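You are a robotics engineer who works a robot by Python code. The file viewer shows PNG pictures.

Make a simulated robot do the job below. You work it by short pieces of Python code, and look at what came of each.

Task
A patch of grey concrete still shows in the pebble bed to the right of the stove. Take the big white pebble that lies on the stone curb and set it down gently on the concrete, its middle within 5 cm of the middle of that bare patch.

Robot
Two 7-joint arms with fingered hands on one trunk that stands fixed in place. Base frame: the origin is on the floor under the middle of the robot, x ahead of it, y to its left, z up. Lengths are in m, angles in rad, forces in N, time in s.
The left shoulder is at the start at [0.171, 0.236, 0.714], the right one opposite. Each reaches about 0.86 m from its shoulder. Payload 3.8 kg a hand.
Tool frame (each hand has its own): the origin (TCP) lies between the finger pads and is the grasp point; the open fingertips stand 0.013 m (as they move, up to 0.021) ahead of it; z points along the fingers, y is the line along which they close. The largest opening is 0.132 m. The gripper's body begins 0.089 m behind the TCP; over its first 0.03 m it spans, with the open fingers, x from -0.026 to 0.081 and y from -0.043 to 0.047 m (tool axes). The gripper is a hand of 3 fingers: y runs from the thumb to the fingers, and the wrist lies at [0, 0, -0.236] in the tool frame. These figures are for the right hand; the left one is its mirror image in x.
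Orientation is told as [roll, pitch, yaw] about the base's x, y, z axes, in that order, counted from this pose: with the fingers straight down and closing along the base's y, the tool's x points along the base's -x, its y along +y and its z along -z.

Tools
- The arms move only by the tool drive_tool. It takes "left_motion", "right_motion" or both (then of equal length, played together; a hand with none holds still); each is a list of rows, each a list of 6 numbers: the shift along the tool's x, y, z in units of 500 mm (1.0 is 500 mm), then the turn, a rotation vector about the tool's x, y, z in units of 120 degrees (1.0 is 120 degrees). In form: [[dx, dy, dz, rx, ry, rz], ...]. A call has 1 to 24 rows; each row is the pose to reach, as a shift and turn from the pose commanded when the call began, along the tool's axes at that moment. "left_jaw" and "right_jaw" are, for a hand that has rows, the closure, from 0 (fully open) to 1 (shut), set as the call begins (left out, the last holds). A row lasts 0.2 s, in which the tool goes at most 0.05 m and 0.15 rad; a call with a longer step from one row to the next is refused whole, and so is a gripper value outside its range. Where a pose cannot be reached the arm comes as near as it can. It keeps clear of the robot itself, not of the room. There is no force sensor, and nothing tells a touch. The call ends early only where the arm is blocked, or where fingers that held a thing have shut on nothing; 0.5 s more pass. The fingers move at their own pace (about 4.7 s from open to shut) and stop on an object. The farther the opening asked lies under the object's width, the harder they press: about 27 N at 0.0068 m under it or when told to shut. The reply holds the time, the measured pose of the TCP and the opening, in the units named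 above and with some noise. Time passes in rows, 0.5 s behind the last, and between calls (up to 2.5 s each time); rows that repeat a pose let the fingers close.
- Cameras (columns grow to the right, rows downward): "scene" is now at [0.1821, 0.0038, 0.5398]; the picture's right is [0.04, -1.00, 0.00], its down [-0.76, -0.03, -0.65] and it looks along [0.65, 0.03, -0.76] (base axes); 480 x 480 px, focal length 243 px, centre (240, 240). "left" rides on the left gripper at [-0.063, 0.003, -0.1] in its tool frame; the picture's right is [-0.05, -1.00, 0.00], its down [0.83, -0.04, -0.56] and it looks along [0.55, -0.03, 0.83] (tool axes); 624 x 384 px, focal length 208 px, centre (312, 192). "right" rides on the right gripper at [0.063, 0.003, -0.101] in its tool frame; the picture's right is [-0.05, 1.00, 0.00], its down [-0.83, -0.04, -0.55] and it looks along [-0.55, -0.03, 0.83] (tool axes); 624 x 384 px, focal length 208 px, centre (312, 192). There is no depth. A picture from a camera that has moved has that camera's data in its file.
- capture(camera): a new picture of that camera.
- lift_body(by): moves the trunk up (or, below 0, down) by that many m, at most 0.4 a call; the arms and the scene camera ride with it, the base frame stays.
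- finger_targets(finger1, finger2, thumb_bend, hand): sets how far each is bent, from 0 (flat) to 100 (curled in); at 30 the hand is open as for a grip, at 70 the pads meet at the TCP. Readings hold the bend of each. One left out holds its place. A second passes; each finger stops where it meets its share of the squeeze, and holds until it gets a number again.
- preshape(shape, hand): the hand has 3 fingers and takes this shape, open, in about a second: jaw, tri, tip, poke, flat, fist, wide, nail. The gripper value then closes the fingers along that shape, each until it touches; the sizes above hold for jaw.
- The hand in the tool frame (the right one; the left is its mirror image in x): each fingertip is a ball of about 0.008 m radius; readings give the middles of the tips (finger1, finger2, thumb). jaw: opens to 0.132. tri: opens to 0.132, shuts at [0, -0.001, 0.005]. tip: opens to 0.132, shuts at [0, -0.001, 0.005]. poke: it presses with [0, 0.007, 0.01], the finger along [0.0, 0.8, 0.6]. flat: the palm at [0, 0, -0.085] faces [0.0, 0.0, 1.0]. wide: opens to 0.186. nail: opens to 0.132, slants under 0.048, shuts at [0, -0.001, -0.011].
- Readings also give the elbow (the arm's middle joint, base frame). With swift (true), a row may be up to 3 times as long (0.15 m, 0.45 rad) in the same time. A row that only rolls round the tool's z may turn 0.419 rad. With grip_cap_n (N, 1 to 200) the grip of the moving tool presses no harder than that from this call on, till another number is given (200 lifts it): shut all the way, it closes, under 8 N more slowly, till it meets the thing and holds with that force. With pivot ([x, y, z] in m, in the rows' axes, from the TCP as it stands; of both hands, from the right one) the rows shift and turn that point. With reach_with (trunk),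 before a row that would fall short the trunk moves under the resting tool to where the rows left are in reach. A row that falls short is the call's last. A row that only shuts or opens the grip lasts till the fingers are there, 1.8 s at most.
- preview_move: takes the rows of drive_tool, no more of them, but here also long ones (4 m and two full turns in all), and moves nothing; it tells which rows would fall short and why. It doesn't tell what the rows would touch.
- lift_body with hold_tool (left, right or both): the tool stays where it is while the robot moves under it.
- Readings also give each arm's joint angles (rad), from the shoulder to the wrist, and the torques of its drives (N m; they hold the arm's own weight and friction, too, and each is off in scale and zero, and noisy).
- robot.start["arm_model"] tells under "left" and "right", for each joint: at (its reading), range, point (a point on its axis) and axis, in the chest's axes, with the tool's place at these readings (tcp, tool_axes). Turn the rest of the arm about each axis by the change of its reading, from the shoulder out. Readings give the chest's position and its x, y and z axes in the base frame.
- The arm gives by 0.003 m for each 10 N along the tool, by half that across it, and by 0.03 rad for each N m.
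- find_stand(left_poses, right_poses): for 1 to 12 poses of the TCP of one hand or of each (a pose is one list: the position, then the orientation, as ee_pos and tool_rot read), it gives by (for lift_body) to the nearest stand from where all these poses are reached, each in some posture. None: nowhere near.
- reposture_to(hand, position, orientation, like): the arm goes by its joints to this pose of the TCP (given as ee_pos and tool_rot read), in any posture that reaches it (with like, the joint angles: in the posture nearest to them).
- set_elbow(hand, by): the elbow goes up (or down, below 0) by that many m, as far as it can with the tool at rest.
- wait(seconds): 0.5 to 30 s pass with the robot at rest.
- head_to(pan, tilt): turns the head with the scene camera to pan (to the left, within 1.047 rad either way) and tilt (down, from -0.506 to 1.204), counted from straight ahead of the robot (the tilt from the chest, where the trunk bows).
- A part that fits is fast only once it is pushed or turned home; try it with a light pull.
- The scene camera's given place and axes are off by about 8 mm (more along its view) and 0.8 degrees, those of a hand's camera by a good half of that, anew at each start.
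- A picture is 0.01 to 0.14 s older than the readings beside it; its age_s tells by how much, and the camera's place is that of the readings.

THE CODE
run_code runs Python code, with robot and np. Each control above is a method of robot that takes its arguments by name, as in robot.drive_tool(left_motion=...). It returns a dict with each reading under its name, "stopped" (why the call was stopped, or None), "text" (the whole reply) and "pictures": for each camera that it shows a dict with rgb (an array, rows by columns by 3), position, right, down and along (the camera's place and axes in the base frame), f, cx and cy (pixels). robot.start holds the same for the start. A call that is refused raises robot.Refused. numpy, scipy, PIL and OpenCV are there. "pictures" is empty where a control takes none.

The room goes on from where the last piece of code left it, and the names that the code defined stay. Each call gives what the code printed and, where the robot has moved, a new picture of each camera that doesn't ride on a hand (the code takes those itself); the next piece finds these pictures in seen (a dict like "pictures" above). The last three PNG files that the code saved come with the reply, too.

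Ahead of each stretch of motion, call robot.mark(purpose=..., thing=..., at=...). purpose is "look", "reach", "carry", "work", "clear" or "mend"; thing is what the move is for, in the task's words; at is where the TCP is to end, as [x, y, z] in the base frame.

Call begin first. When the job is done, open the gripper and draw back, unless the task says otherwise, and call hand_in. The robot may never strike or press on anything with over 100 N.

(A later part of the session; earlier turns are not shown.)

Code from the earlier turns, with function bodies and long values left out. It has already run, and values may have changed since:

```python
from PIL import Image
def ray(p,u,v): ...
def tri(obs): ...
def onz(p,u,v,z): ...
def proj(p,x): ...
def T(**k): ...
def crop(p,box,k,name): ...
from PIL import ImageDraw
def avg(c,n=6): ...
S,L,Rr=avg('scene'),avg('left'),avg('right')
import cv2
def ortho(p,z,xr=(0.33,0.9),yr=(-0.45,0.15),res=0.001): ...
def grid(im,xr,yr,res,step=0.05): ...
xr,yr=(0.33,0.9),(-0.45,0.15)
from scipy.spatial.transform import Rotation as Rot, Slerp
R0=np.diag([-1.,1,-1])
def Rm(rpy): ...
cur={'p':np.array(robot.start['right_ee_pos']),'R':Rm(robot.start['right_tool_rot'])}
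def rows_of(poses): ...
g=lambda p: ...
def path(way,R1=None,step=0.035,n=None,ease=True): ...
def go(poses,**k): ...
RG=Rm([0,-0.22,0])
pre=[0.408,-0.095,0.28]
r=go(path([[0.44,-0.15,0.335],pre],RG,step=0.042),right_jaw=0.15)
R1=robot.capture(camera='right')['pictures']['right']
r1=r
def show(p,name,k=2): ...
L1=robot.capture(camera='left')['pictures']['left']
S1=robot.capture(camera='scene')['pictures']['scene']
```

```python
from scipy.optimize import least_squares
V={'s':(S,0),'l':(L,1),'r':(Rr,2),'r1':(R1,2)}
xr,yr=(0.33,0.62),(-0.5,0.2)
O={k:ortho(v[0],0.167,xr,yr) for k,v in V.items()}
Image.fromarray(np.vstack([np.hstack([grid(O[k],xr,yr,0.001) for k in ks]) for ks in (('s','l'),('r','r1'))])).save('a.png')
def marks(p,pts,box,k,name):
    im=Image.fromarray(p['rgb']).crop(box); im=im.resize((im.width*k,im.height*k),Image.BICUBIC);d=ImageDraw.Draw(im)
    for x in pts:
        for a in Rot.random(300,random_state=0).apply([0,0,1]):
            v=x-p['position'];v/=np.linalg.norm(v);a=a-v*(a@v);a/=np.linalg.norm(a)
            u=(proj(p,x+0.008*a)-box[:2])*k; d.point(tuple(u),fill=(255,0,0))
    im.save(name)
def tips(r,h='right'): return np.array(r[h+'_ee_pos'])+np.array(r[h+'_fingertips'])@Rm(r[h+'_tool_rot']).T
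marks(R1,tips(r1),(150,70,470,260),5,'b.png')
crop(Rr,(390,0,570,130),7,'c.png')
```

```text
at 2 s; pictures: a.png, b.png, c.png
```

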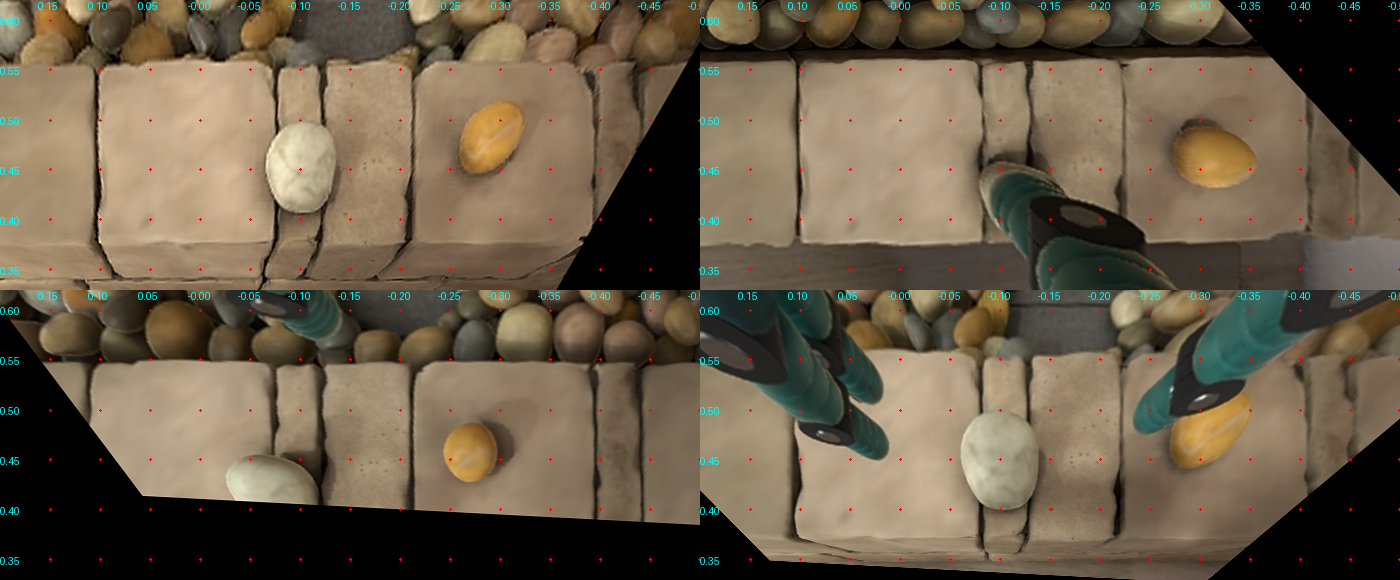

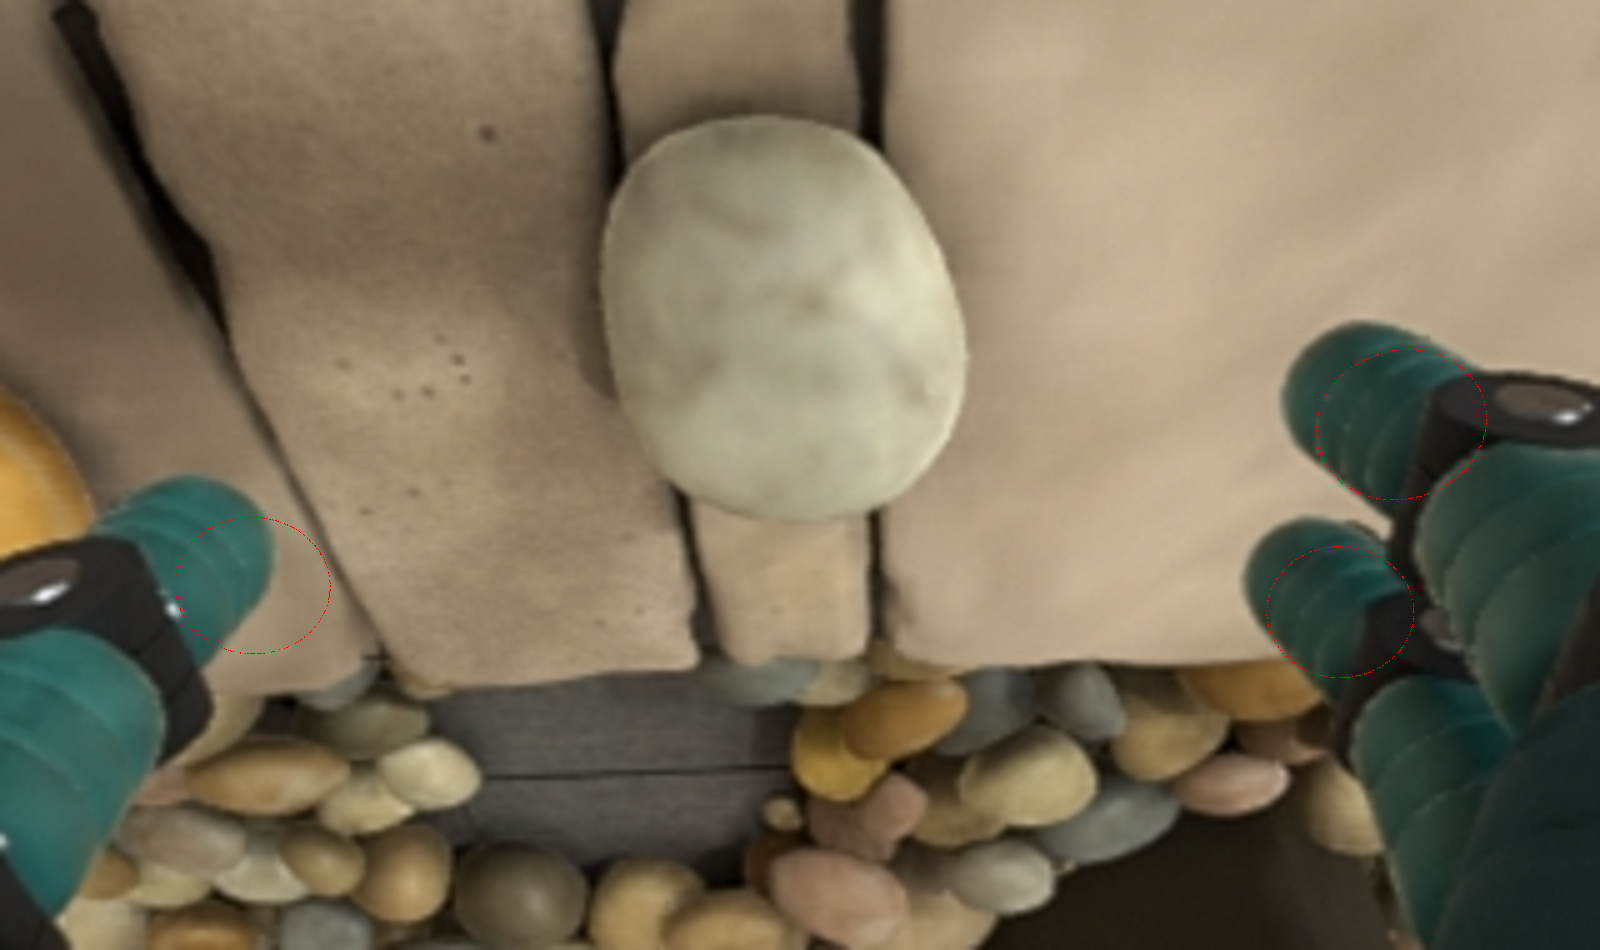

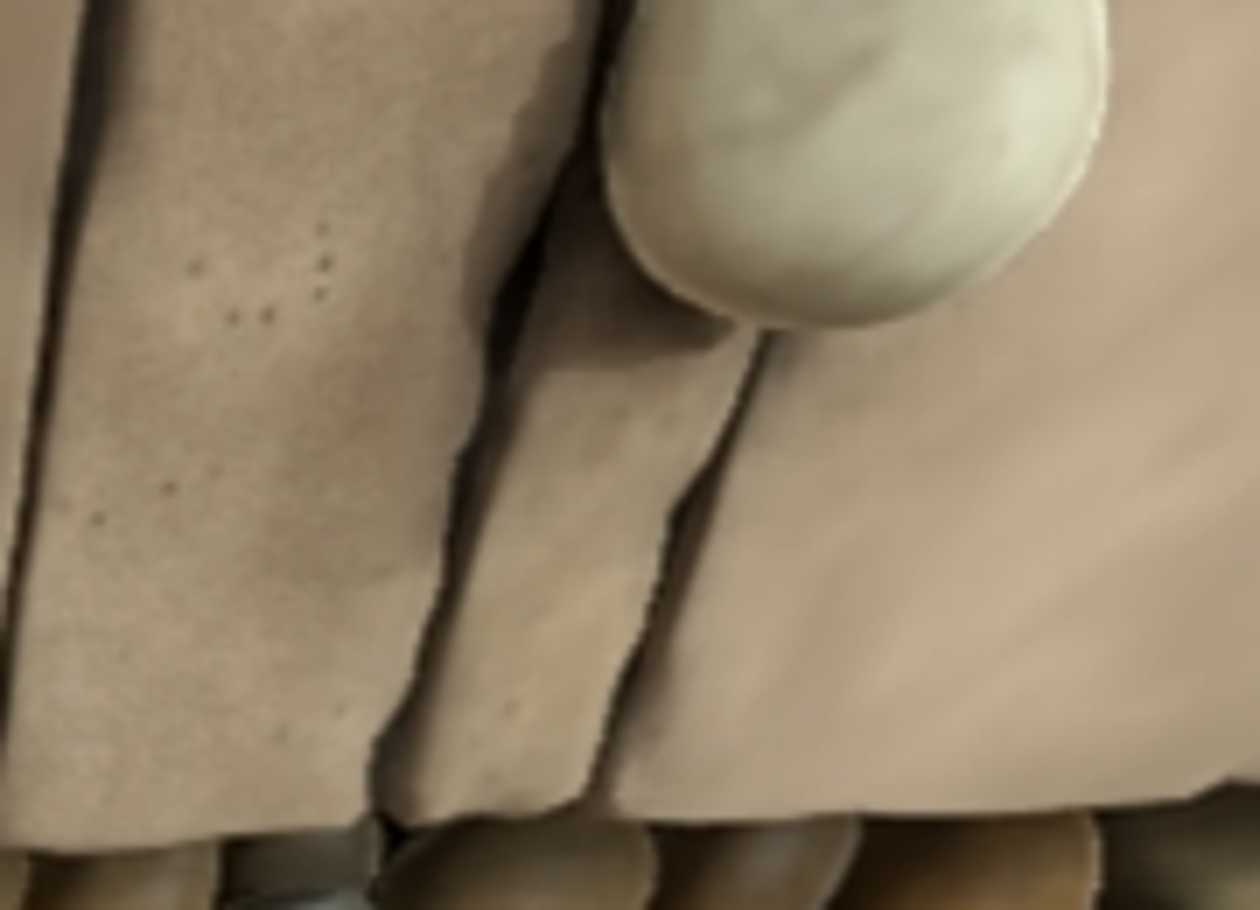

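```python
cS=lambda u,v:(260+u/7,150+v/7); cR=lambda u,v:(390+u/7,v/7); cRb=lambda u,v:(320+u/7,100+v/7); c1=lambda u,v:(150+u/5,70+v/5); cL=lambda u,v:(430+u/6,v/6); h=lambda u,v:(u/2,v/2)
F={
'dot1':dict(r=cR(325,263),r1=c1(459,360),s=cS(529,780)),
'dot2':dict(r=cR(320,294),r1=c1(465,379),s=cS(533,767)),
'dot3':dict(r=cR(267,316),r1=c1(429,391),s=cS(564,760)),
'dot4':dict(r=cR(195,267),r1=c1(344,365)),
'dot5':dict(r=cR(169,488),r1=c1(413,492)),
'dot6':dict(r=cR(98,519),r1=c1(365,512)),
'dot7':dict(r=cR(511,707),r1=c1(775,611),s=cS(271,549)),
'dot8':dict(r1=c1(487,133),s=cS(494,928)),
'dot9':dict(r=cR(281,735),r1=c1(617,622),s=cS(430,550)),
'tiny':dict(s=cS(222,297),r=cRb(625,622),r1=c1(783,813)),
'pale':dict(s=cS(475,124),r=cRb(288,877),r1=h(522,524)),
'wsm':dict(s=cS(613,376),r=cRb(210,514),r1=c1(430,773),l=cL(930,85)),
'dark':dict(s=cS(528,206),r=cRb(232,768),r1=c1(521,893)),
'tan':dict(s=cS(780,395),r=cRb(78,449),r1=c1(268,776),l=cL(1075,266)),
'orange':dict(s=h(797,503),r=h(707,114),l=h(1098,326)),
'front':dict(s=h(378,586),l=h(665,383),r1=h(1105,84)),
'cb':dict(s=cS(186,507),r=cR(588,795),r1=c1(865,655),l=cL(133,645)),
'cc':dict(s=cS(340,500),r=cR(368,820),r1=c1(697,663),l=cL(315,638)),
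'yellow':dict(s=h(353,379),r=h(1128,356)),
'or2':dict(s=cS(113,413),r1=c1(905,717),l=cL(146,275)),
}
TIP=[('r1',tips(r1)[i],proj(R1,tips(r1)[i])+np.array(d)/5) for i,d in enumerate([(-38,-30),(-30,-32),(-50,-44)])]
def corr(p,c):
    M=np.array([p['right'],p['down'],p['along']]).T
    q=dict(p);q['position']=p['position']+M@c[:3];M2=M@Rot.from_rotvec(c[3:]).as_matrix()
    q['right'],q['down'],q['along']=M2.T;return q
def bundle():
    names=list(F);X0=np.array([tri([(V[k][0],*uv) for k,uv in F[n].items()])[0] for n in names])
    vk=list(V);nv=len(vk)
    def cams(x): return {k:corr(V[k][0],x[V[k][1]*6:V[k][1]*6+6]+x[18+6*i:24+6*i]) for i,k in enumerate(vk)}
    def res(x):
        C=cams(x);X=x[18+6*nv:].reshape(-1,3);o=[]
        for n,xx in zip(names,X):
            for k,uv in F[n].items(): o+=list((proj(C[k],xx)-uv)/(0.4 if n.startswith('dot') else 1.0)/(2 if k=='l' else 1))
        for k,xx,uv in TIP: o+=list((proj(C[k],xx)-uv)/1.5)
        o+=list(x[:6]/np.array([.006,.006,.01,.01,.01,.01]))+list(x[6:18]/np.tile([.004,.004,.005,.007,.007,.007],2))+list(x[18:18+6*nv]/np.tile([.0005]*3+[.0015]*3,nv))
        return np.array(o)
    s=least_squares(res,np.r_[np.zeros(18+6*nv),X0.ravel()],x_scale=0.01)
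    print('cost',s.cost,len(s.fun)-len(s.x));print(s.x[:18].reshape(3,6).round(4))
    cov=np.sqrt(np.diag(np.linalg.inv(s.jac.T@s.jac)))[18+6*nv:].reshape(-1,3)
    for n,xx,c in zip(names,s.x[18+6*nv:].reshape(-1,3),cov): print(n,xx.round(4),c.round(4))
    return cams(s.x)
C=bundle()
sil={'r1':[c1(*a) for a in [(765,114),(700,122),(640,155),(608,220),(601,290),(613,380),(650,455),(715,505),(800,521),(880,505),(940,450),(967,360),(950,275),(910,195),(850,133)]],
's':[cS(*a) for a in [(280,640),(215,657),(175,700),(161,750),(178,820),(220,880),(270,910),(340,917),(395,895),(421,830),(421,740),(395,685),(345,650)]],
'r':[cR(*a) for a in [(635,10),(610,70),(604,140),(625,220),(680,290),(760,323),(840,328),(930,305),(1010,260),(1080,180),(1107,90),(1105,10)]],
'l':[h(*a) for a in [(848,362),(853,338),(868,324),(890,322),(912,332)]]}
def eres(x):
    c=x[:3];A=np.diag(1/x[3:6])@Rot.from_euler('z',x[6]).as_matrix().T;o=[]
    for k,pts in sil.items():
        for uv in pts:
            a,d=ray(C[k],*uv);a=A@(a-c);d=A@d;d/=np.linalg.norm(d)
            o.append((np.linalg.norm(a-d*(a@d))-1)*(0.4 if k=='l' else 1))
    return o
e=least_squares(eres,[0.425,-0.093,0.193,0.037,0.03,0.025,0.0],x_scale=[.01]*6+[.3]);print(e.x.round(4),np.std(e.fun))
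```

```text
cost 28.802389786075857 64
[[ 0.0022 -0.0043 -0.0048 -0.0026 -0.0035 -0.0007]
 [ 0.0007  0.0052  0.005  -0.0054 -0.0043  0.0093]
 [ 0.0045  0.003   0.0015 -0.0096  0.0018 -0.0011]]
dot1 [ 0.4475 -0.1622  0.1785] [0.0012 0.0009 0.0013]
dot2 [ 0.4519 -0.1625  0.1791] [0.0012 0.0009 0.0013]
dot3 [ 0.4547 -0.1712  0.1787] [0.0012 0.0009 0.0013]
dot4 [ 0.4469 -0.1863  0.1793] [0.0012 0.0009 0.0013]
dot5 [ 0.4818 -0.1833  0.1792] [0.0013 0.001  0.0013]
dot6 [ 0.4865 -0.1963  0.1797] [0.0013 0.001  0.0013]
dot7 [ 0.526  -0.1023  0.1802] [0.0014 0.0009 0.0014]
dot8 [ 0.4021 -0.1437  0.179 ] [0.0023 0.0018 0.0051]
dot9 [ 0.5306 -0.1468  0.1769] [0.0014 0.001  0.0014]
tiny [ 0.7236 -0.1147  0.1163] [0.0039 0.0021 0.0037]
pale [ 0.8007 -0.2244  0.1465] [0.0049 0.0023 0.0039]
wsm [ 0.6723 -0.2533  0.1246] [0.0027 0.002  0.003 ]
dark [ 0.7699 -0.2409  0.1271] [0.0046 0.0024 0.004 ]
tan [ 0.6363 -0.2948  0.1482] [0.0024 0.002  0.0027]
orange [ 0.4624 -0.2709  0.1975] [0.0015 0.0014 0.0024]
front [0.3758 0.0986 0.1735] [0.0013 0.0025 0.0028]
cb [ 0.5451 -0.0786  0.1791] [0.0018 0.0013 0.002 ]
cc [ 0.5481 -0.1251  0.1785] [0.0018 0.0013 0.002 ]
yellow [0.7033 0.2003 0.1304] [0.004  0.0047 0.0044]
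or2 [ 0.6258 -0.0647  0.1409] [0.0032 0.0017 0.0033]
[ 0.4293 -0.0938  0.2005  0.0355  0.0291  0.0368  0.6839] 0.043776275728911164
at 2 s; pictures: none, as the robot has not moved
```

```python
def full(y): return np.r_[y[0],y[1],0.179+y[4],y[2],y[3],y[4],y[5]]
for y0 in (-0.5,0,0.5):
    e=least_squares(lambda y:eres(full(y)),[0.425,-0.093,0.037,0.03,0.025,y0],x_scale=[.01]*5+[.3]);print(full(e.x).round(4),np.std(e.fun))
print(np.round(e.fun,2))
ims=[]
for z in (0.195,0.205,0.215):
    im=Image.new('RGB',(520,600),'white');d=ImageDraw.Draw(im)
    f=lambda x:((-0.03-x[1])*4000,(0.5-x[0])*4000)
    for x in np.arange(0.36,0.5,0.01): d.line([f((x,0)),f((x,-1))],fill=(220,220,220));d.text((0,f((x,0))[1]),'%.2f'%x,fill='black')
    for y in np.arange(-0.15,-0.03,0.01): d.line([f((0,y)),f((1,y))],fill=(220,220,220));d.text((f((0,y))[0],0),'%.2f'%y,fill='black')
    for (k,pts),col in zip(sil.items(),['red','green','blue','black']):
        d.line([f(onz(C[k],*uv,z)) for uv in pts+(pts[:1] if k in('s','r1') else [])],fill=col,width=2)
    ims.append(np.array(im))
Image.fromarray(np.hstack(ims)).save('a.png')
xr,yr=(0.37,0.49),(-0.15,-0.03)
def enh(im): return np.clip((im.astype(float)-110)*2.5,0,255).astype(np.uint8)
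Image.fromarray(np.hstack([grid(enh(ortho(C[k],0.225,xr,yr,0.00025)),xr,yr,0.00025,0.02) for k in ('s','r','r1')])).save('b.png')
```

```text
[ 0.4289 -0.0943  0.204   0.0372  0.0325  0.025  -2.6509] 0.06406288117818795
[ 0.4289 -0.0943  0.204   0.0372  0.0325  0.025   0.4907] 0.06406288264418927
[ 0.4289 -0.0943  0.204   0.0372  0.0325  0.025   0.4907] 0.06406288229171489
[-0.   -0.01 -0.01 -0.06 -0.1  -0.06  0.02  0.06  0.05  0.06  0.03 -0.01
 -0.06 -0.03  0.02  0.01  0.01 -0.    0.    0.01  0.06  0.07  0.03 -0.
 -0.14 -0.07  0.03  0.05  0.14  0.14  0.1   0.   -0.09 -0.12 -0.08 -0.01
  0.06  0.06 -0.04 -0.15 -0.02  0.01  0.02 -0.03 -0.06]
at 2 s; pictures: a.png, b.png
```

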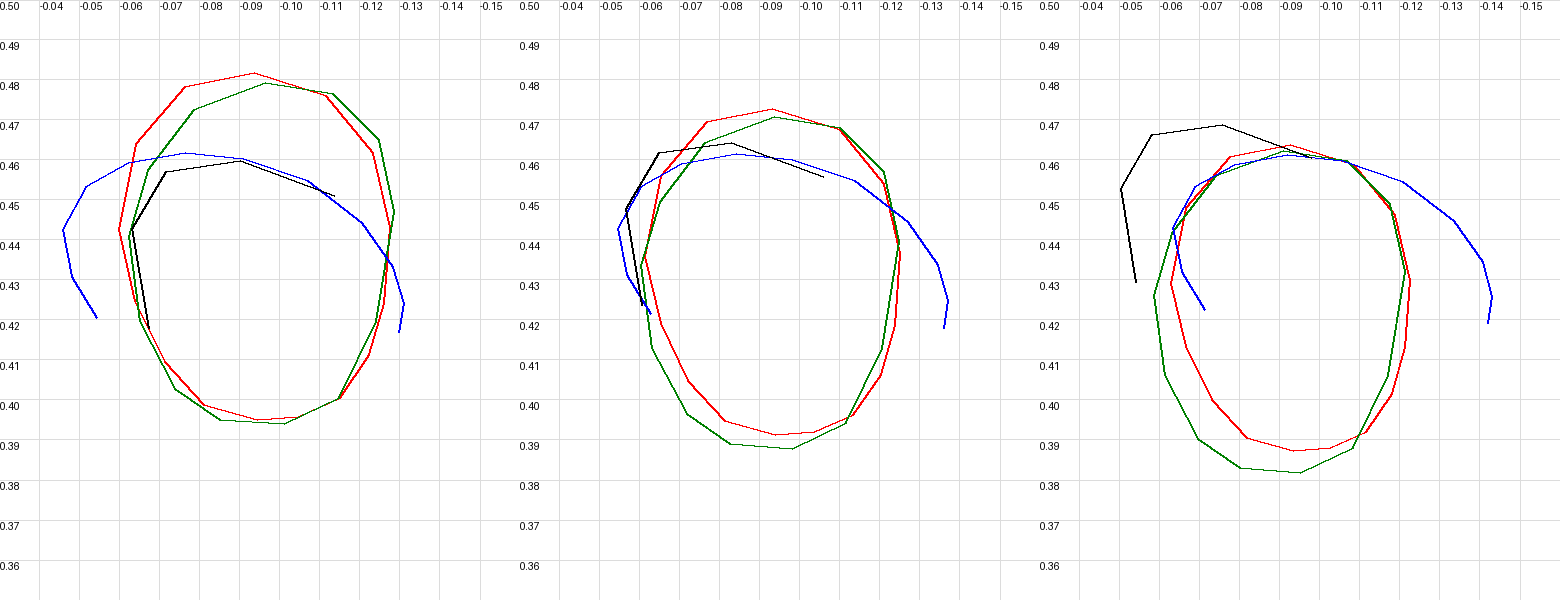

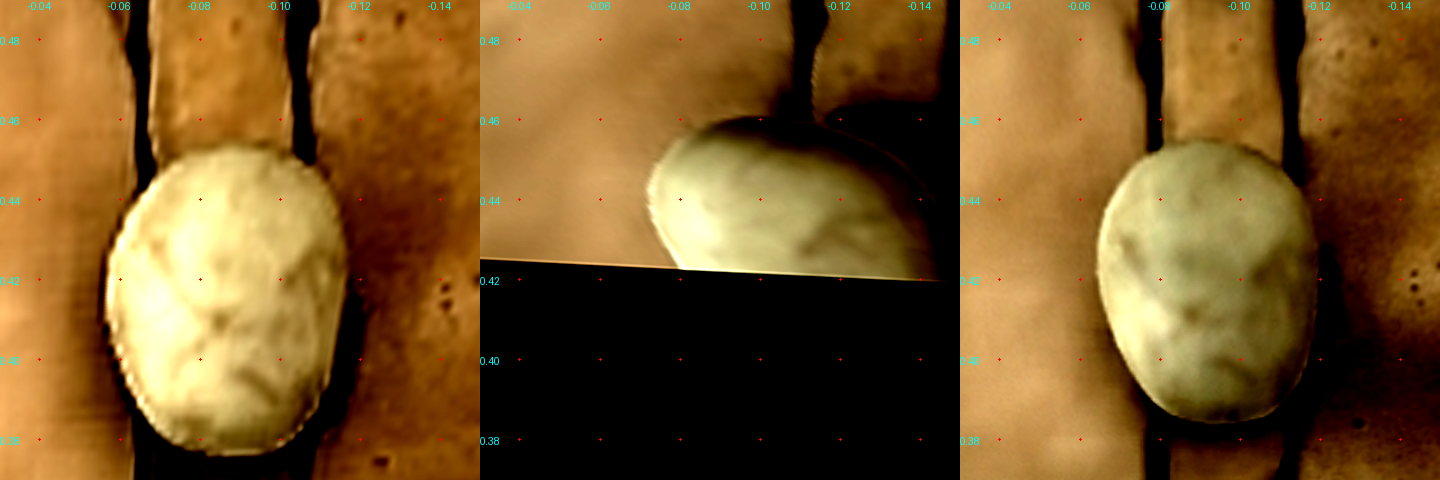

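```python
G=np.array([0.430,-0.0945,0.204])
robot.mark(purpose='reach',thing='big white pebble',at=G.tolist())
r=go(path([G],n=5),right_jaw=0.28)
R2=robot.capture(camera='right')['pictures']['right'];r2=r;show(R2,'a.png')
r=go([(G,RG)],right_jaw=1.0,grip_cap_n=20)
R3=robot.capture(camera='right')['pictures']['right'];r3=r;show(R3,'b.png')
```

```text
stopped None
time: 4.0
right_ee_pos: [0.4286, -0.094, 0.2033]
right_tool_rot: [0.001, -0.218, 0.001]
right_finger_gap: 0.0937
right_shape: jaw
right_bend: [42.0, 42.0, 42.0]
right_fingertips: [[0.0122, 0.0533, 0.0061], [-0.0114, 0.0537, 0.006], [0.0002, -0.0567, 0.0038]]
right_joint angles: [1.147, 0.74, -1.023, 2.032, 0.363, -1.552, -0.218]
right_joint torques: [7.11, 3.81, 4.48, 4.8, -0.25, 0.1, 0.0]
right_elbow: [0.299, -0.3822, 0.4494]
right joints allow a turn about the tool's z of: [2.618, -4.014]
trunk travel left (down, up): [-0.028, 0.454]
chest position: [0.1268, 0.0001, 0.7283]
chest axes: [[0.6748, 0.0, -0.738], [0.0, 1.0, 0.0], [0.738, 0.0, 0.6748]]
head pan, tilt: [0.045, 0.869]
stopped None
time: 8.1
right_ee_pos: [0.4288, -0.0943, 0.2035]
right_tool_rot: [0.001, -0.218, 0.001]
right_finger_gap: 0.0
right_shape: jaw
right_bend: [71.0, 71.0, 70.0]
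right_fingertips: [[0.0118, 0.0038, 0.0048], [-0.0117, 0.0041, 0.005], [0.0001, -0.0069, 0.004]]
right_joint angles: [1.147, 0.74, -1.023, 2.032, 0.363, -1.552, -0.216]
right_joint torques: [7.52, 3.39, 4.46, 4.74, -0.22, 0.04, 0.02]
right_elbow: [0.2987, -0.3838, 0.4532]
right joints allow a turn about the tool's z of: [2.618, -4.014]
trunk travel left (down, up): [-0.028, 0.454]
chest position: [0.1268, 0.0001, 0.7283]
chest axes: [[0.6748, 0.0, -0.738], [0.0, 1.0, 0.0], [0.738, 0.0, 0.6748]]
head pan, tilt: [0.045, 0.869]
at 8 s; pictures: scene, a.png, b.png
```

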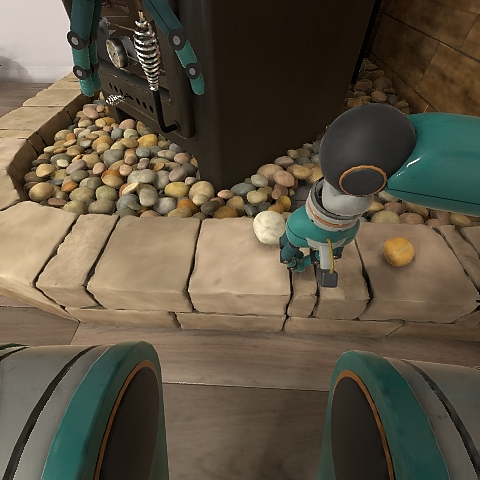

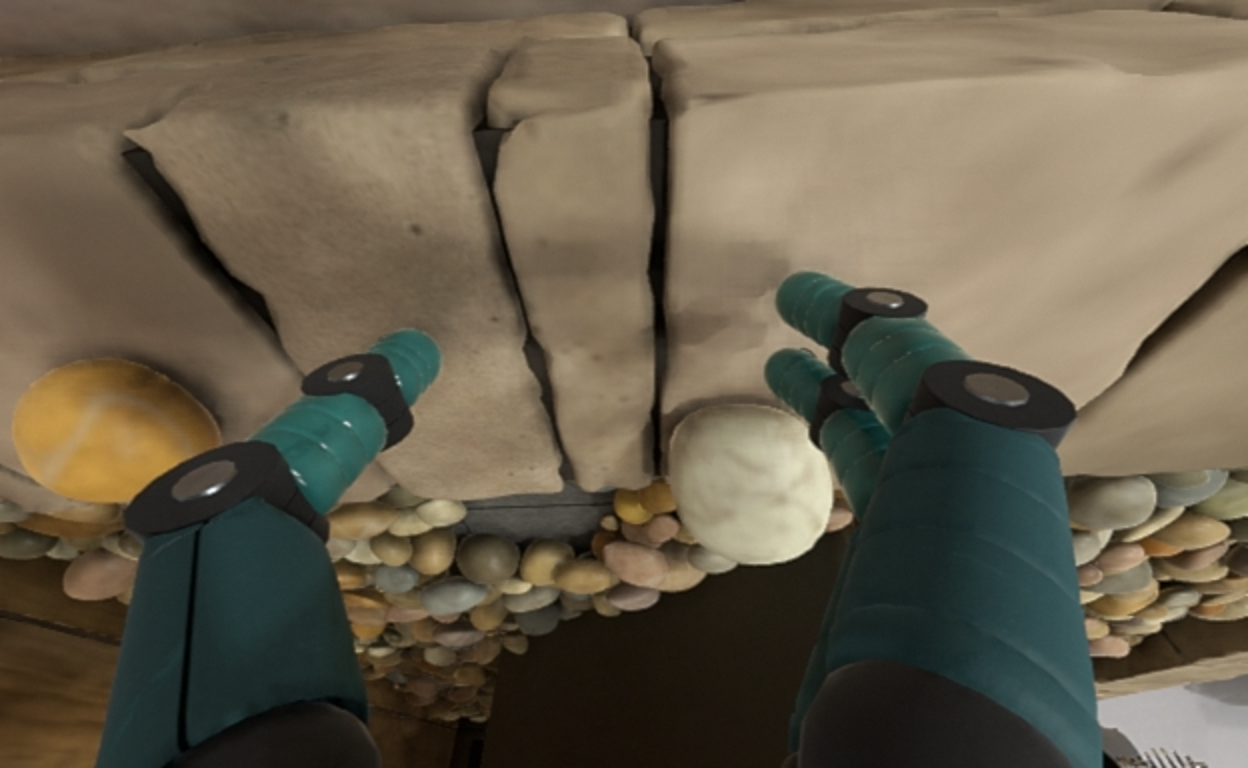

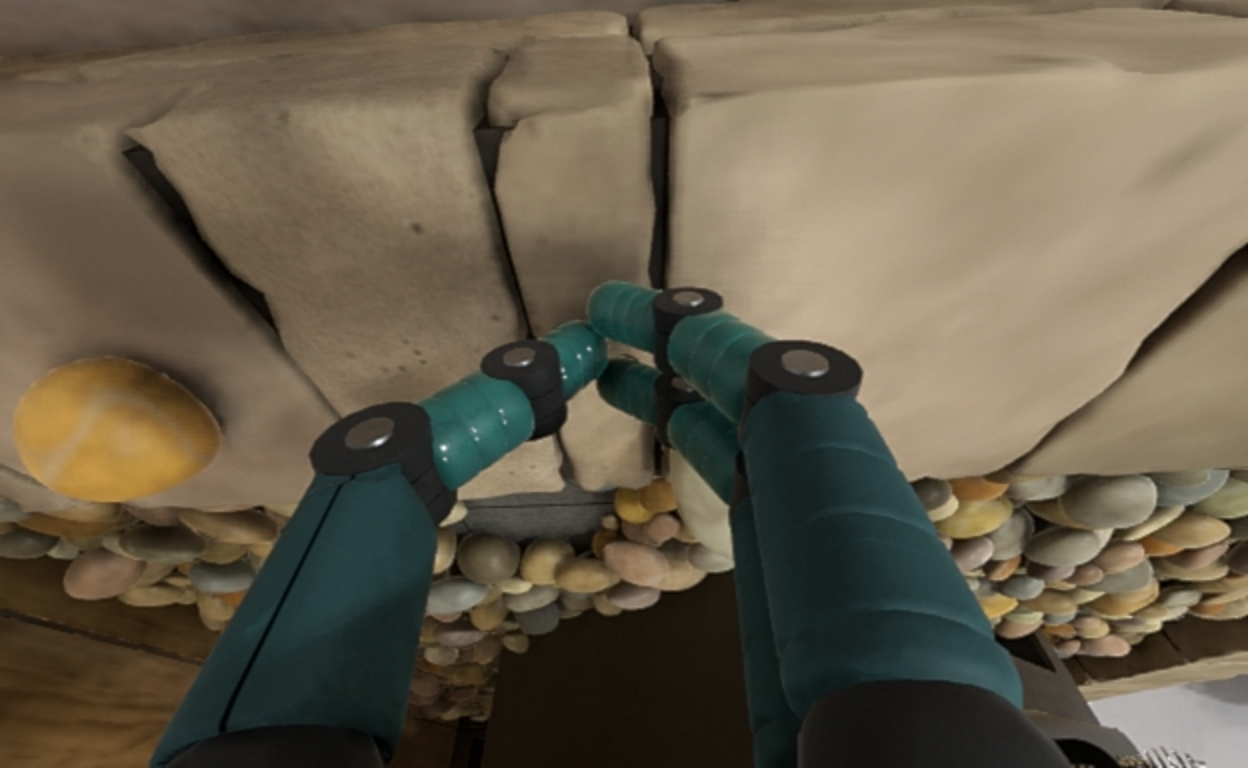

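```python
S3=robot.capture(camera='scene')['pictures']['scene'];L3=robot.capture(camera='left')['pictures']['left']
crop(S3,(230,190,330,280),9,'a.png');crop(L3,(370,80,490,200),8,'b.png');crop(R2,(180,100,440,300),5,'c.png')
```

```text
at 8 s; pictures: a.png, b.png, c.png
```

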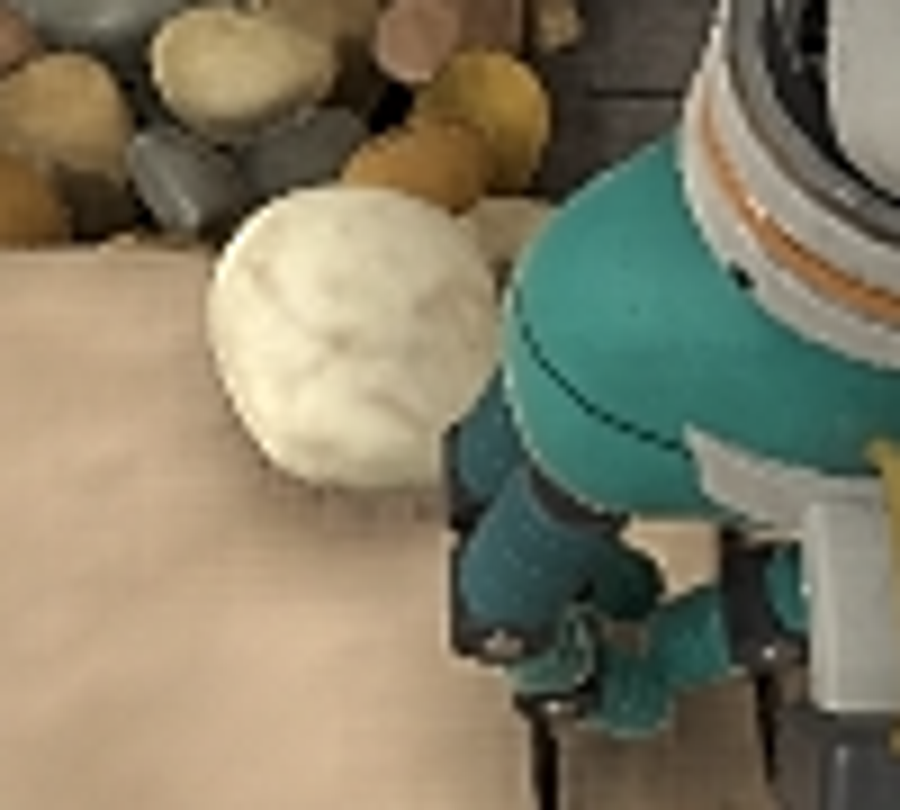

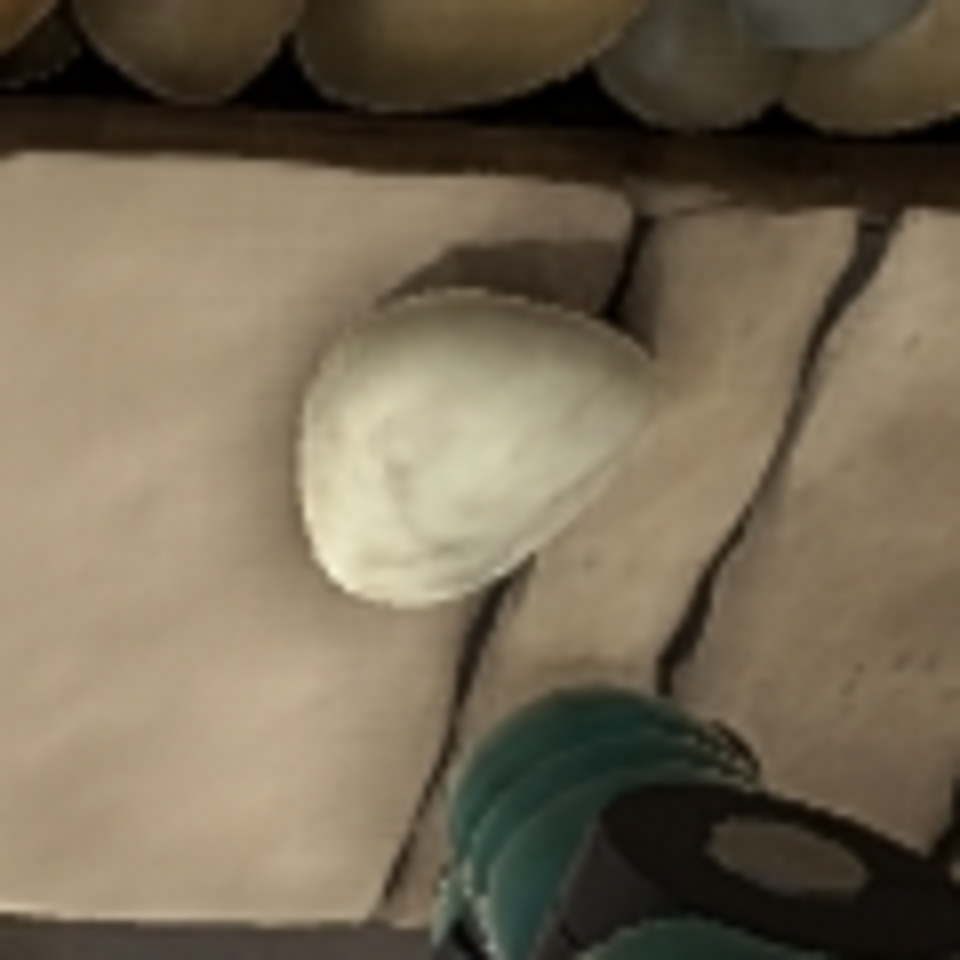

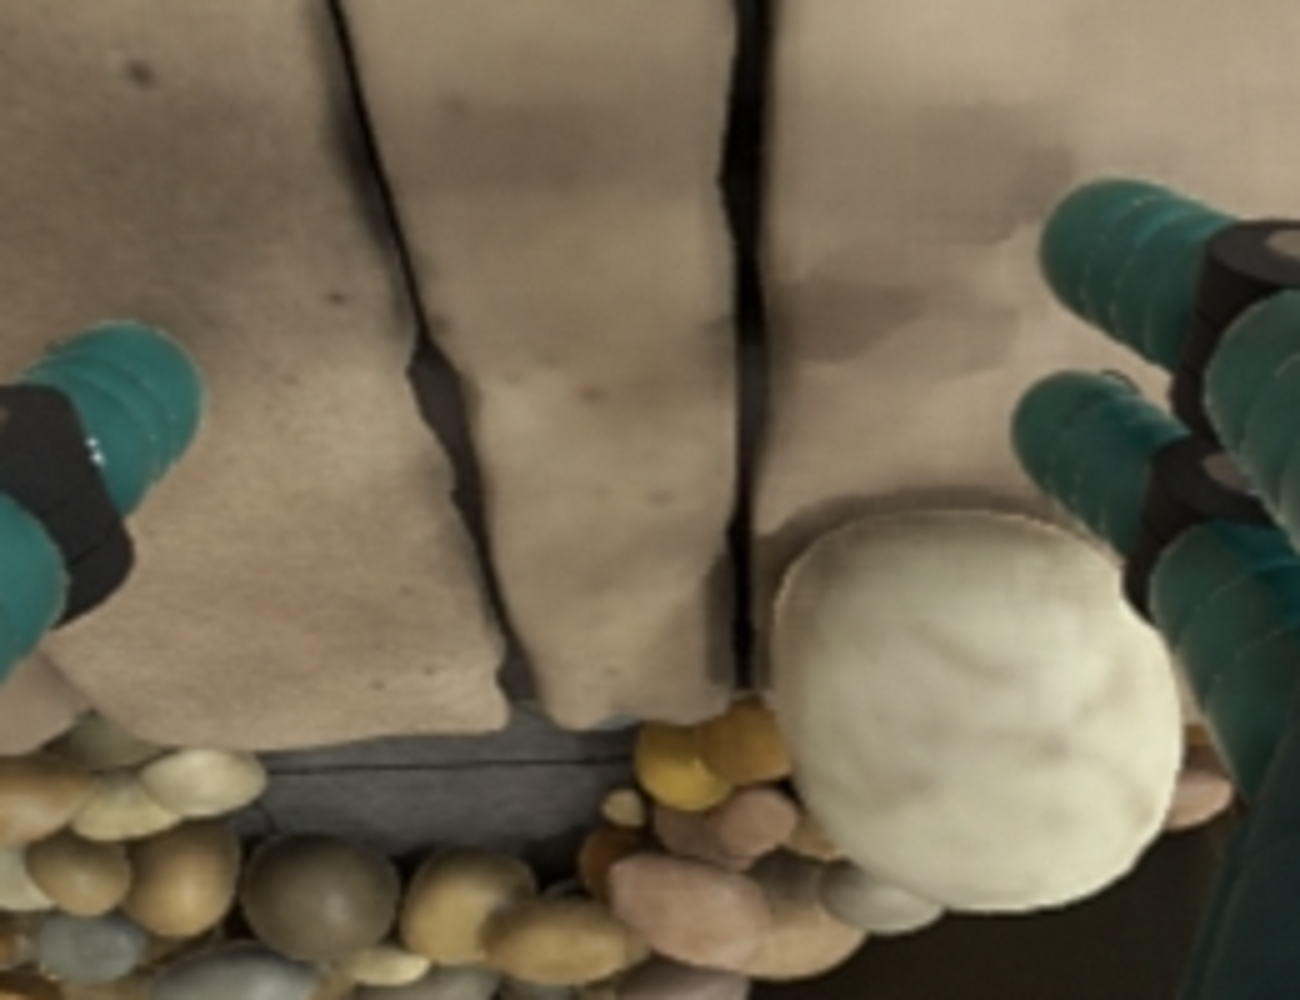

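```python
c2=lambda u,v:(180+u/5,100+v/5)
V['r2']=(R2,2)
F['dot8']['r2']=c2(139,73);F['dot7']['r2']=c2(608,672);F['dot9']['r2']=c2(378,686);F['tiny']['r2']=c2(625,807);F['wsm']['r2']=c2(204,781);F['dark']['r2']=c2(321,897);F['pale']['r2']=c2(375,963)
C=bundle()
sil={'r2':[c2(*a) for a in [(950,509),(860,518),(795,565),(772,640),(780,730),(810,820),(880,880),(980,912),(1080,898),(1150,835),(1183,740),(1165,645),(1050,523)]],
's':[(230+u/9,190+v/9) for u,v in [(340,185),(270,202),(222,255),(207,320),(225,395),(275,465),(350,489),(420,482),(500,310),(475,245),(420,200)]],
'l':[(370+u/8,80+v/8) for u,v in [(460,288),(380,308),(320,370),(298,460),(312,550),(350,595),(415,607),(490,580),(570,520),(640,430),(657,375),(620,328),(540,301)]]}
e=least_squares(eres,[0.5,-0.04,0.2,0.037,0.03,0.025,0.0],x_scale=[.01]*6+[.3]);print(e.x.round(4),np.std(e.fun))
e=least_squares(lambda y:eres(full(y)),[0.5,-0.04,0.037,0.03,0.025,0],x_scale=[.01]*5+[.3]);print(full(e.x).round(4),np.std(e.fun))
print('spot',tri([(C['s'],230+340/9,190+341/9),(C['r2'],*c2(1055,745)),(C['l'],370+445/8,80+548/8)]))
print('spot2',tri([(C['s'],230+260/9,190+270/9),(C['r2'],*c2(1135,800)),(C['l'],370+398/8,80+470/8)]))
# visual hull slices
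from matplotlib.path import Path
```

```text
cost 40.72916359257242 78
[[ 0.0021 -0.004  -0.0039 -0.0022 -0.0018 -0.0017]
 [ 0.0012  0.0055  0.0053 -0.0057 -0.004   0.0104]
 [ 0.0057  0.0025  0.0017 -0.0099 -0.0004 -0.0029]]
dot1 [ 0.4472 -0.1624  0.1793] [0.0011 0.0008 0.0012]
dot2 [ 0.4516 -0.1626  0.1799] [0.0012 0.0008 0.0012]
dot3 [ 0.4544 -0.1713  0.1795] [0.0012 0.0008 0.0012]
dot4 [ 0.4466 -0.1864  0.1802] [0.0012 0.0009 0.0012]
dot5 [ 0.4813 -0.1834  0.1801] [0.0012 0.0009 0.0012]
dot6 [ 0.486  -0.1963  0.1807] [0.0012 0.0009 0.0012]
dot7 [ 0.5254 -0.1025  0.1806] [0.0013 0.0008 0.0012]
dot8 [ 0.4028 -0.1444  0.178 ] [0.0014 0.0012 0.0027]
dot9 [ 0.5293 -0.1478  0.1791] [0.0013 0.0009 0.0012]
tiny [ 0.7226 -0.1148  0.1168] [0.0035 0.0018 0.0029]
pale [ 0.8013 -0.2242  0.1455] [0.0041 0.0022 0.003 ]
wsm [ 0.6712 -0.2528  0.1263] [0.0024 0.0019 0.0024]
dark [ 0.7682 -0.2404  0.1289] [0.0039 0.0022 0.003 ]
tan [ 0.6351 -0.2945  0.1498] [0.0023 0.0019 0.0026]
orange [ 0.462  -0.2705  0.1986] [0.0015 0.0013 0.0023]
front [0.3759 0.0976 0.1735] [0.0012 0.0024 0.0028]
cb [ 0.5444 -0.0791  0.1798] [0.0017 0.0013 0.0019]
cc [ 0.5474 -0.1254  0.1794] [0.0017 0.0012 0.0019]
yellow [0.7019 0.1986 0.1306] [0.0038 0.0045 0.0041]
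or2 [ 0.6251 -0.0654  0.1416] [0.0032 0.0017 0.0032]
[ 0.506  -0.0405  0.2004  0.0345  0.0311  0.0328  0.7319] 0.0340437403715577
[ 0.5023 -0.0412  0.2052  0.0401  0.0313  0.0262  0.4222] 0.052972930220932635
spot (array([ 0.4894, -0.0349,  0.2177]), [0.0003, 0.0005, 0.0004])
spot2 (array([ 0.5059, -0.019 ,  0.2196]), [0.0013, 0.0013, 0.0007])
Traceback (most recent call last):
  File "code11", line 14, in <module>
    from matplotlib.path import Path
ModuleNotFoundError: No module named 'matplotlib'
at 8 s; pictures: none, as the robot has not moved
```

```python
lines={'s':[cS(250,353),cS(550,358)],'r':[cRb(290,565),cRb(660,548)],'r1':[c1(485,776),c1(790,767)],'r2':[c2(270,771),c2(635,761)]}
for z in (0.09,0.1,0.105,0.11,0.115,0.12):
    print(z,{k:[onz(C[k],*uv,z)[:2].round(4).tolist() for uv in v] for k,v in lines.items()})
xr,yr=(0.54,0.84),(-0.33,-0.03)
Image.fromarray(np.hstack([grid(ortho(C[k],0.115,xr,yr,0.0006),xr,yr,0.0006) for k in ('s','r','l')])).save('a.png')
```

```text
0.09 {'s': [[0.7199, -0.1313], [0.7225, -0.2523]], 'r': [[0.7124, -0.2182], [0.712, -0.0952]], 'r1': [[0.7266, -0.2546], [0.7278, -0.1126]], 'r2': [[0.737, -0.2599], [0.738, -0.1115]]}
0.1 {'s': [[0.7081, -0.1283], [0.7106, -0.2467]], 'r': [[0.7062, -0.2207], [0.7058, -0.1006]], 'r1': [[0.7121, -0.2484], [0.7133, -0.1116]], 'r2': [[0.7175, -0.2511], [0.7185, -0.1101]]}
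0.105 {'s': [[0.7022, -0.1269], [0.7047, -0.2439]], 'r': [[0.7031, -0.2219], [0.7027, -0.1033]], 'r1': [[0.7049, -0.2453], [0.706, -0.1111]], 'r2': [[0.7078, -0.2467], [0.7088, -0.1095]]}
0.11 {'s': [[0.6963, -0.1254], [0.6988, -0.2411]], 'r': [[0.7, -0.2232], [0.6996, -0.106]], 'r1': [[0.6976, -0.2422], [0.6987, -0.1106]], 'r2': [[0.6981, -0.2423], [0.6991, -0.1088]]}
0.115 {'s': [[0.6904, -0.124], [0.6929, -0.2383]], 'r': [[0.6969, -0.2244], [0.6965, -0.1087]], 'r1': [[0.6904, -0.2392], [0.6915, -0.1101]], 'r2': [[0.6884, -0.2379], [0.6893, -0.1081]]}
0.12 {'s': [[0.6845, -0.1225], [0.6869, -0.2355]], 'r': [[0.6938, -0.2256], [0.6934, -0.1114]], 'r1': [[0.6832, -0.2361], [0.6842, -0.1096]], 'r2': [[0.6787, -0.2335], [0.6796, -0.1075]]}
at 8 s; pictures: a.png
```

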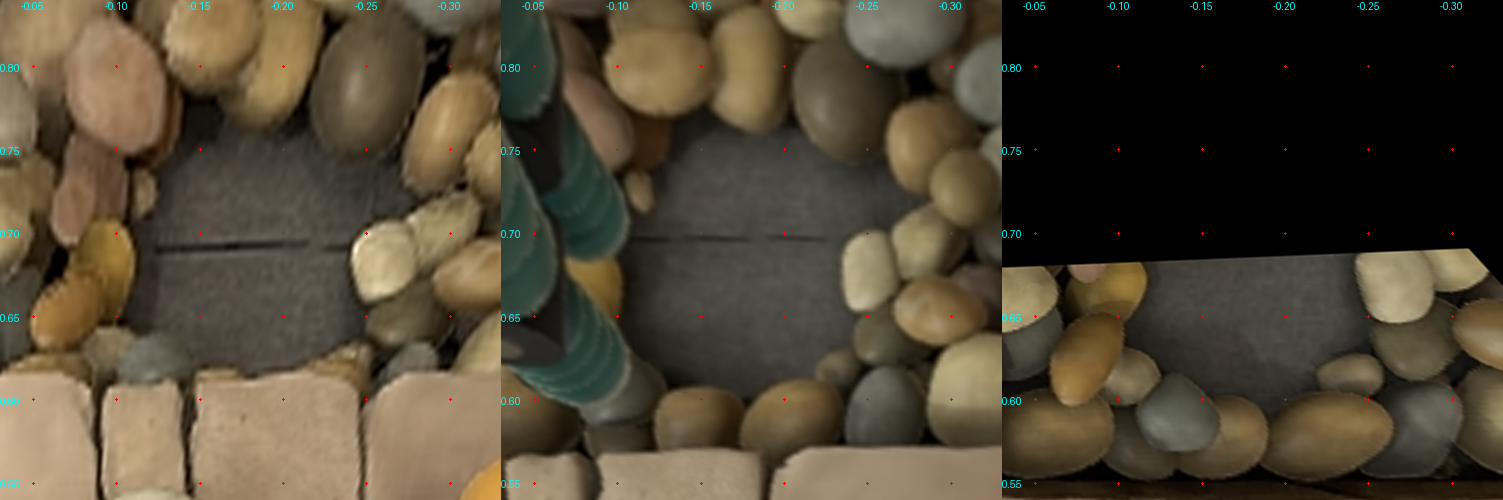

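```python
sil_old={'r1':[c1(*a) for a in [(765,114),(700,122),(640,155),(608,220),(601,290),(613,380),(650,455),(715,505),(800,521),(880,505),(940,450),(967,360),(950,275),(910,195),(850,133)]],
's':[cS(*a) for a in [(280,640),(215,657),(175,700),(161,750),(178,820),(220,880),(270,910),(340,917),(395,895),(421,830),(421,740),(395,685),(345,650)]],
'r':[cR(*a) for a in [(635,10),(610,70),(604,140),(625,220),(680,290),(760,323),(840,328),(930,305),(1010,260),(1080,180),(1107,90),(1105,10)]]}
def eres2(x):
    A=np.diag(1/x[3:6])@Rot.from_rotvec(x[6:9]).as_matrix().T;o=[]
    for SS,c in ((sil,x[:3]),(sil_old,x[:3]-np.r_[x[9:11],0])):
        for k,pts in SS.items():
            for uv in pts:
                a,d=ray(C[k],*uv);a=A@(a-c);d=A@d;d/=np.linalg.norm(d)
                o.append(np.linalg.norm(a-d*(a@d))-1)
    return o
e=least_squares(eres2,[0.504,-0.041,0.203,0.037,0.03,0.025,0,0,0,0.074,0.052],x_scale=[.01]*6+[.3]*3+[.01]*2);print(e.x.round(4),np.std(e.fun))
Re=Rot.from_rotvec(e.x[6:9]).as_matrix();print(Re.round(2))
Q=Re@np.diag(e.x[3:6]**2)@Re.T
for d in np.eye(3): print('support',d,(Q@d/np.sqrt(d@Q@d)).round(4))
```

```text
[ 0.5049 -0.0404  0.2018  0.0358  0.0317  0.025   0.6619 -0.0429 -2.5346
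  0.0754  0.0543] 0.040809655162945074
[[-0.75  0.47 -0.46]
 [-0.49 -0.87 -0.1 ]
 [-0.45  0.16  0.88]]
support [1. 0. 0.] [0.0328 0.0026 0.0075]
support [0. 1. 0.] [0.0026 0.0327 0.0029]
support [0. 0. 1.] [0.009  0.0034 0.0277]
at 8 s; pictures: none, as the robot has not moved
```

```python
G=np.array([0.505,-0.041,0.2045])
pre2=G+np.array([-0.014,0,0.064])
robot.mark(purpose='mend',thing='big white pebble',at=pre2.tolist())
r=go(path([[0.430,-0.090,0.248],[0.458,-0.066,0.270],pre2],n=12),right_jaw=0.2)
R4=robot.capture(camera='right')['pictures']['right'];r4=r;show(R4,'a.png')
```

```text
stopped None
time: 10.9
right_ee_pos: [0.4917, -0.0389, 0.2687]
right_tool_rot: [0.001, -0.218, 0.001]
right_finger_gap: 0.1023
right_shape: jaw
right_bend: [38.0, 38.0, 39.0]
right_fingertips: [[0.0124, 0.061, 0.0047], [-0.0125, 0.061, 0.0053], [-0.0004, -0.0618, 0.0036]]
right_joint angles: [1.353, 0.606, -0.937, 1.946, 0.503, -1.721, -0.262]
right_joint torques: [10.35, 2.3, 4.94, 4.44, -0.26, -0.03, 0.05]
right_elbow: [0.3545, -0.3238, 0.4624]
right joints allow a turn about the tool's z of: [2.618, -3.84]
trunk travel left (down, up): [-0.028, 0.454]
chest position: [0.1268, 0.0001, 0.7283]
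chest axes: [[0.6748, -0.0001, -0.738], [0.0, 1.0, 0.0], [0.738, 0.0, 0.6748]]
head pan, tilt: [0.045, 0.869]
at 11 s; pictures: scene, a.png
```

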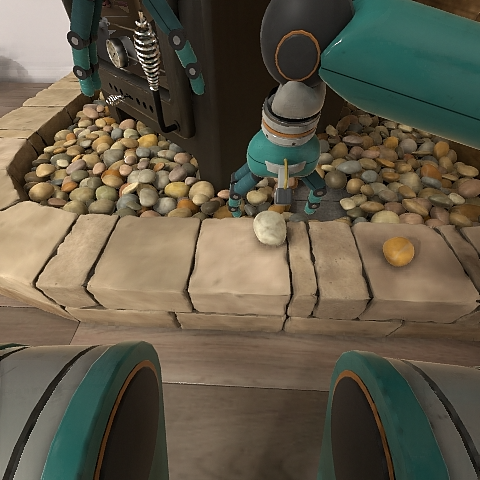

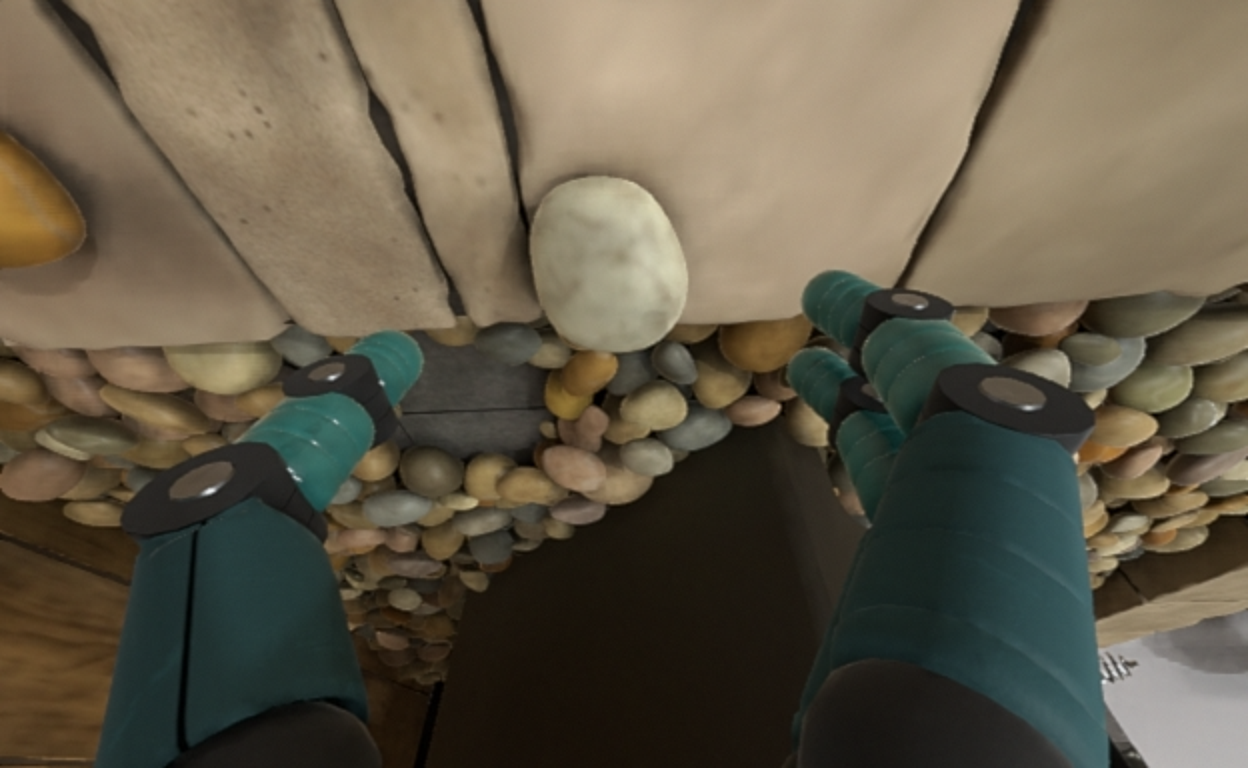

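```python
cr=np.array([0.0057,0.0025,0.0017,-0.0099,-0.0004,-0.0029])
c=onz(corr(R4,cr),304.5,133,0.202);print('centre from here',c)
assert np.linalg.norm(c[:2]-G[:2])<0.008
G=np.array([0.505,-0.042,0.2045])
robot.mark(purpose='reach',thing='big white pebble',at=G.tolist())
r=go(path([G],n=5),right_jaw=0.3)
R5=robot.capture(camera='right')['pictures']['right'];r5=r;show(R5,'a.png')
L5=robot.capture(camera='left')['pictures']['left'];crop(L5,(370,80,510,220),7,'b.png')
```

```text
centre from here [ 0.50212166 -0.04185256  0.202     ]
stopped None
time: 12.4
right_ee_pos: [0.5035, -0.0401, 0.2014]
right_tool_rot: [0.001, -0.218, 0.001]
right_finger_gap: 0.0902
right_shape: jaw
right_bend: [42.0, 42.0, 43.0]
right_fingertips: [[0.012, 0.0542, 0.0055], [-0.0115, 0.0546, 0.0042], [-0.0003, -0.0547, 0.0044]]
right_joint angles: [1.314, 0.574, -0.981, 1.738, 0.438, -1.522, -0.318]
right_joint torques: [9.93, 2.62, 4.93, 4.84, -0.24, 0.08, 0.07]
right_elbow: [0.3416, -0.317, 0.4506]
right joints allow a turn about the tool's z of: [2.618, -3.84]
trunk travel left (down, up): [-0.028, 0.454]
chest position: [0.1268, 0.0001, 0.7283]
chest axes: [[0.6748, 0.0, -0.738], [0.0, 1.0, 0.0], [0.738, 0.0, 0.6748]]
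head pan, tilt: [0.045, 0.869]
at 12 s; pictures: scene, a.png, b.png
```

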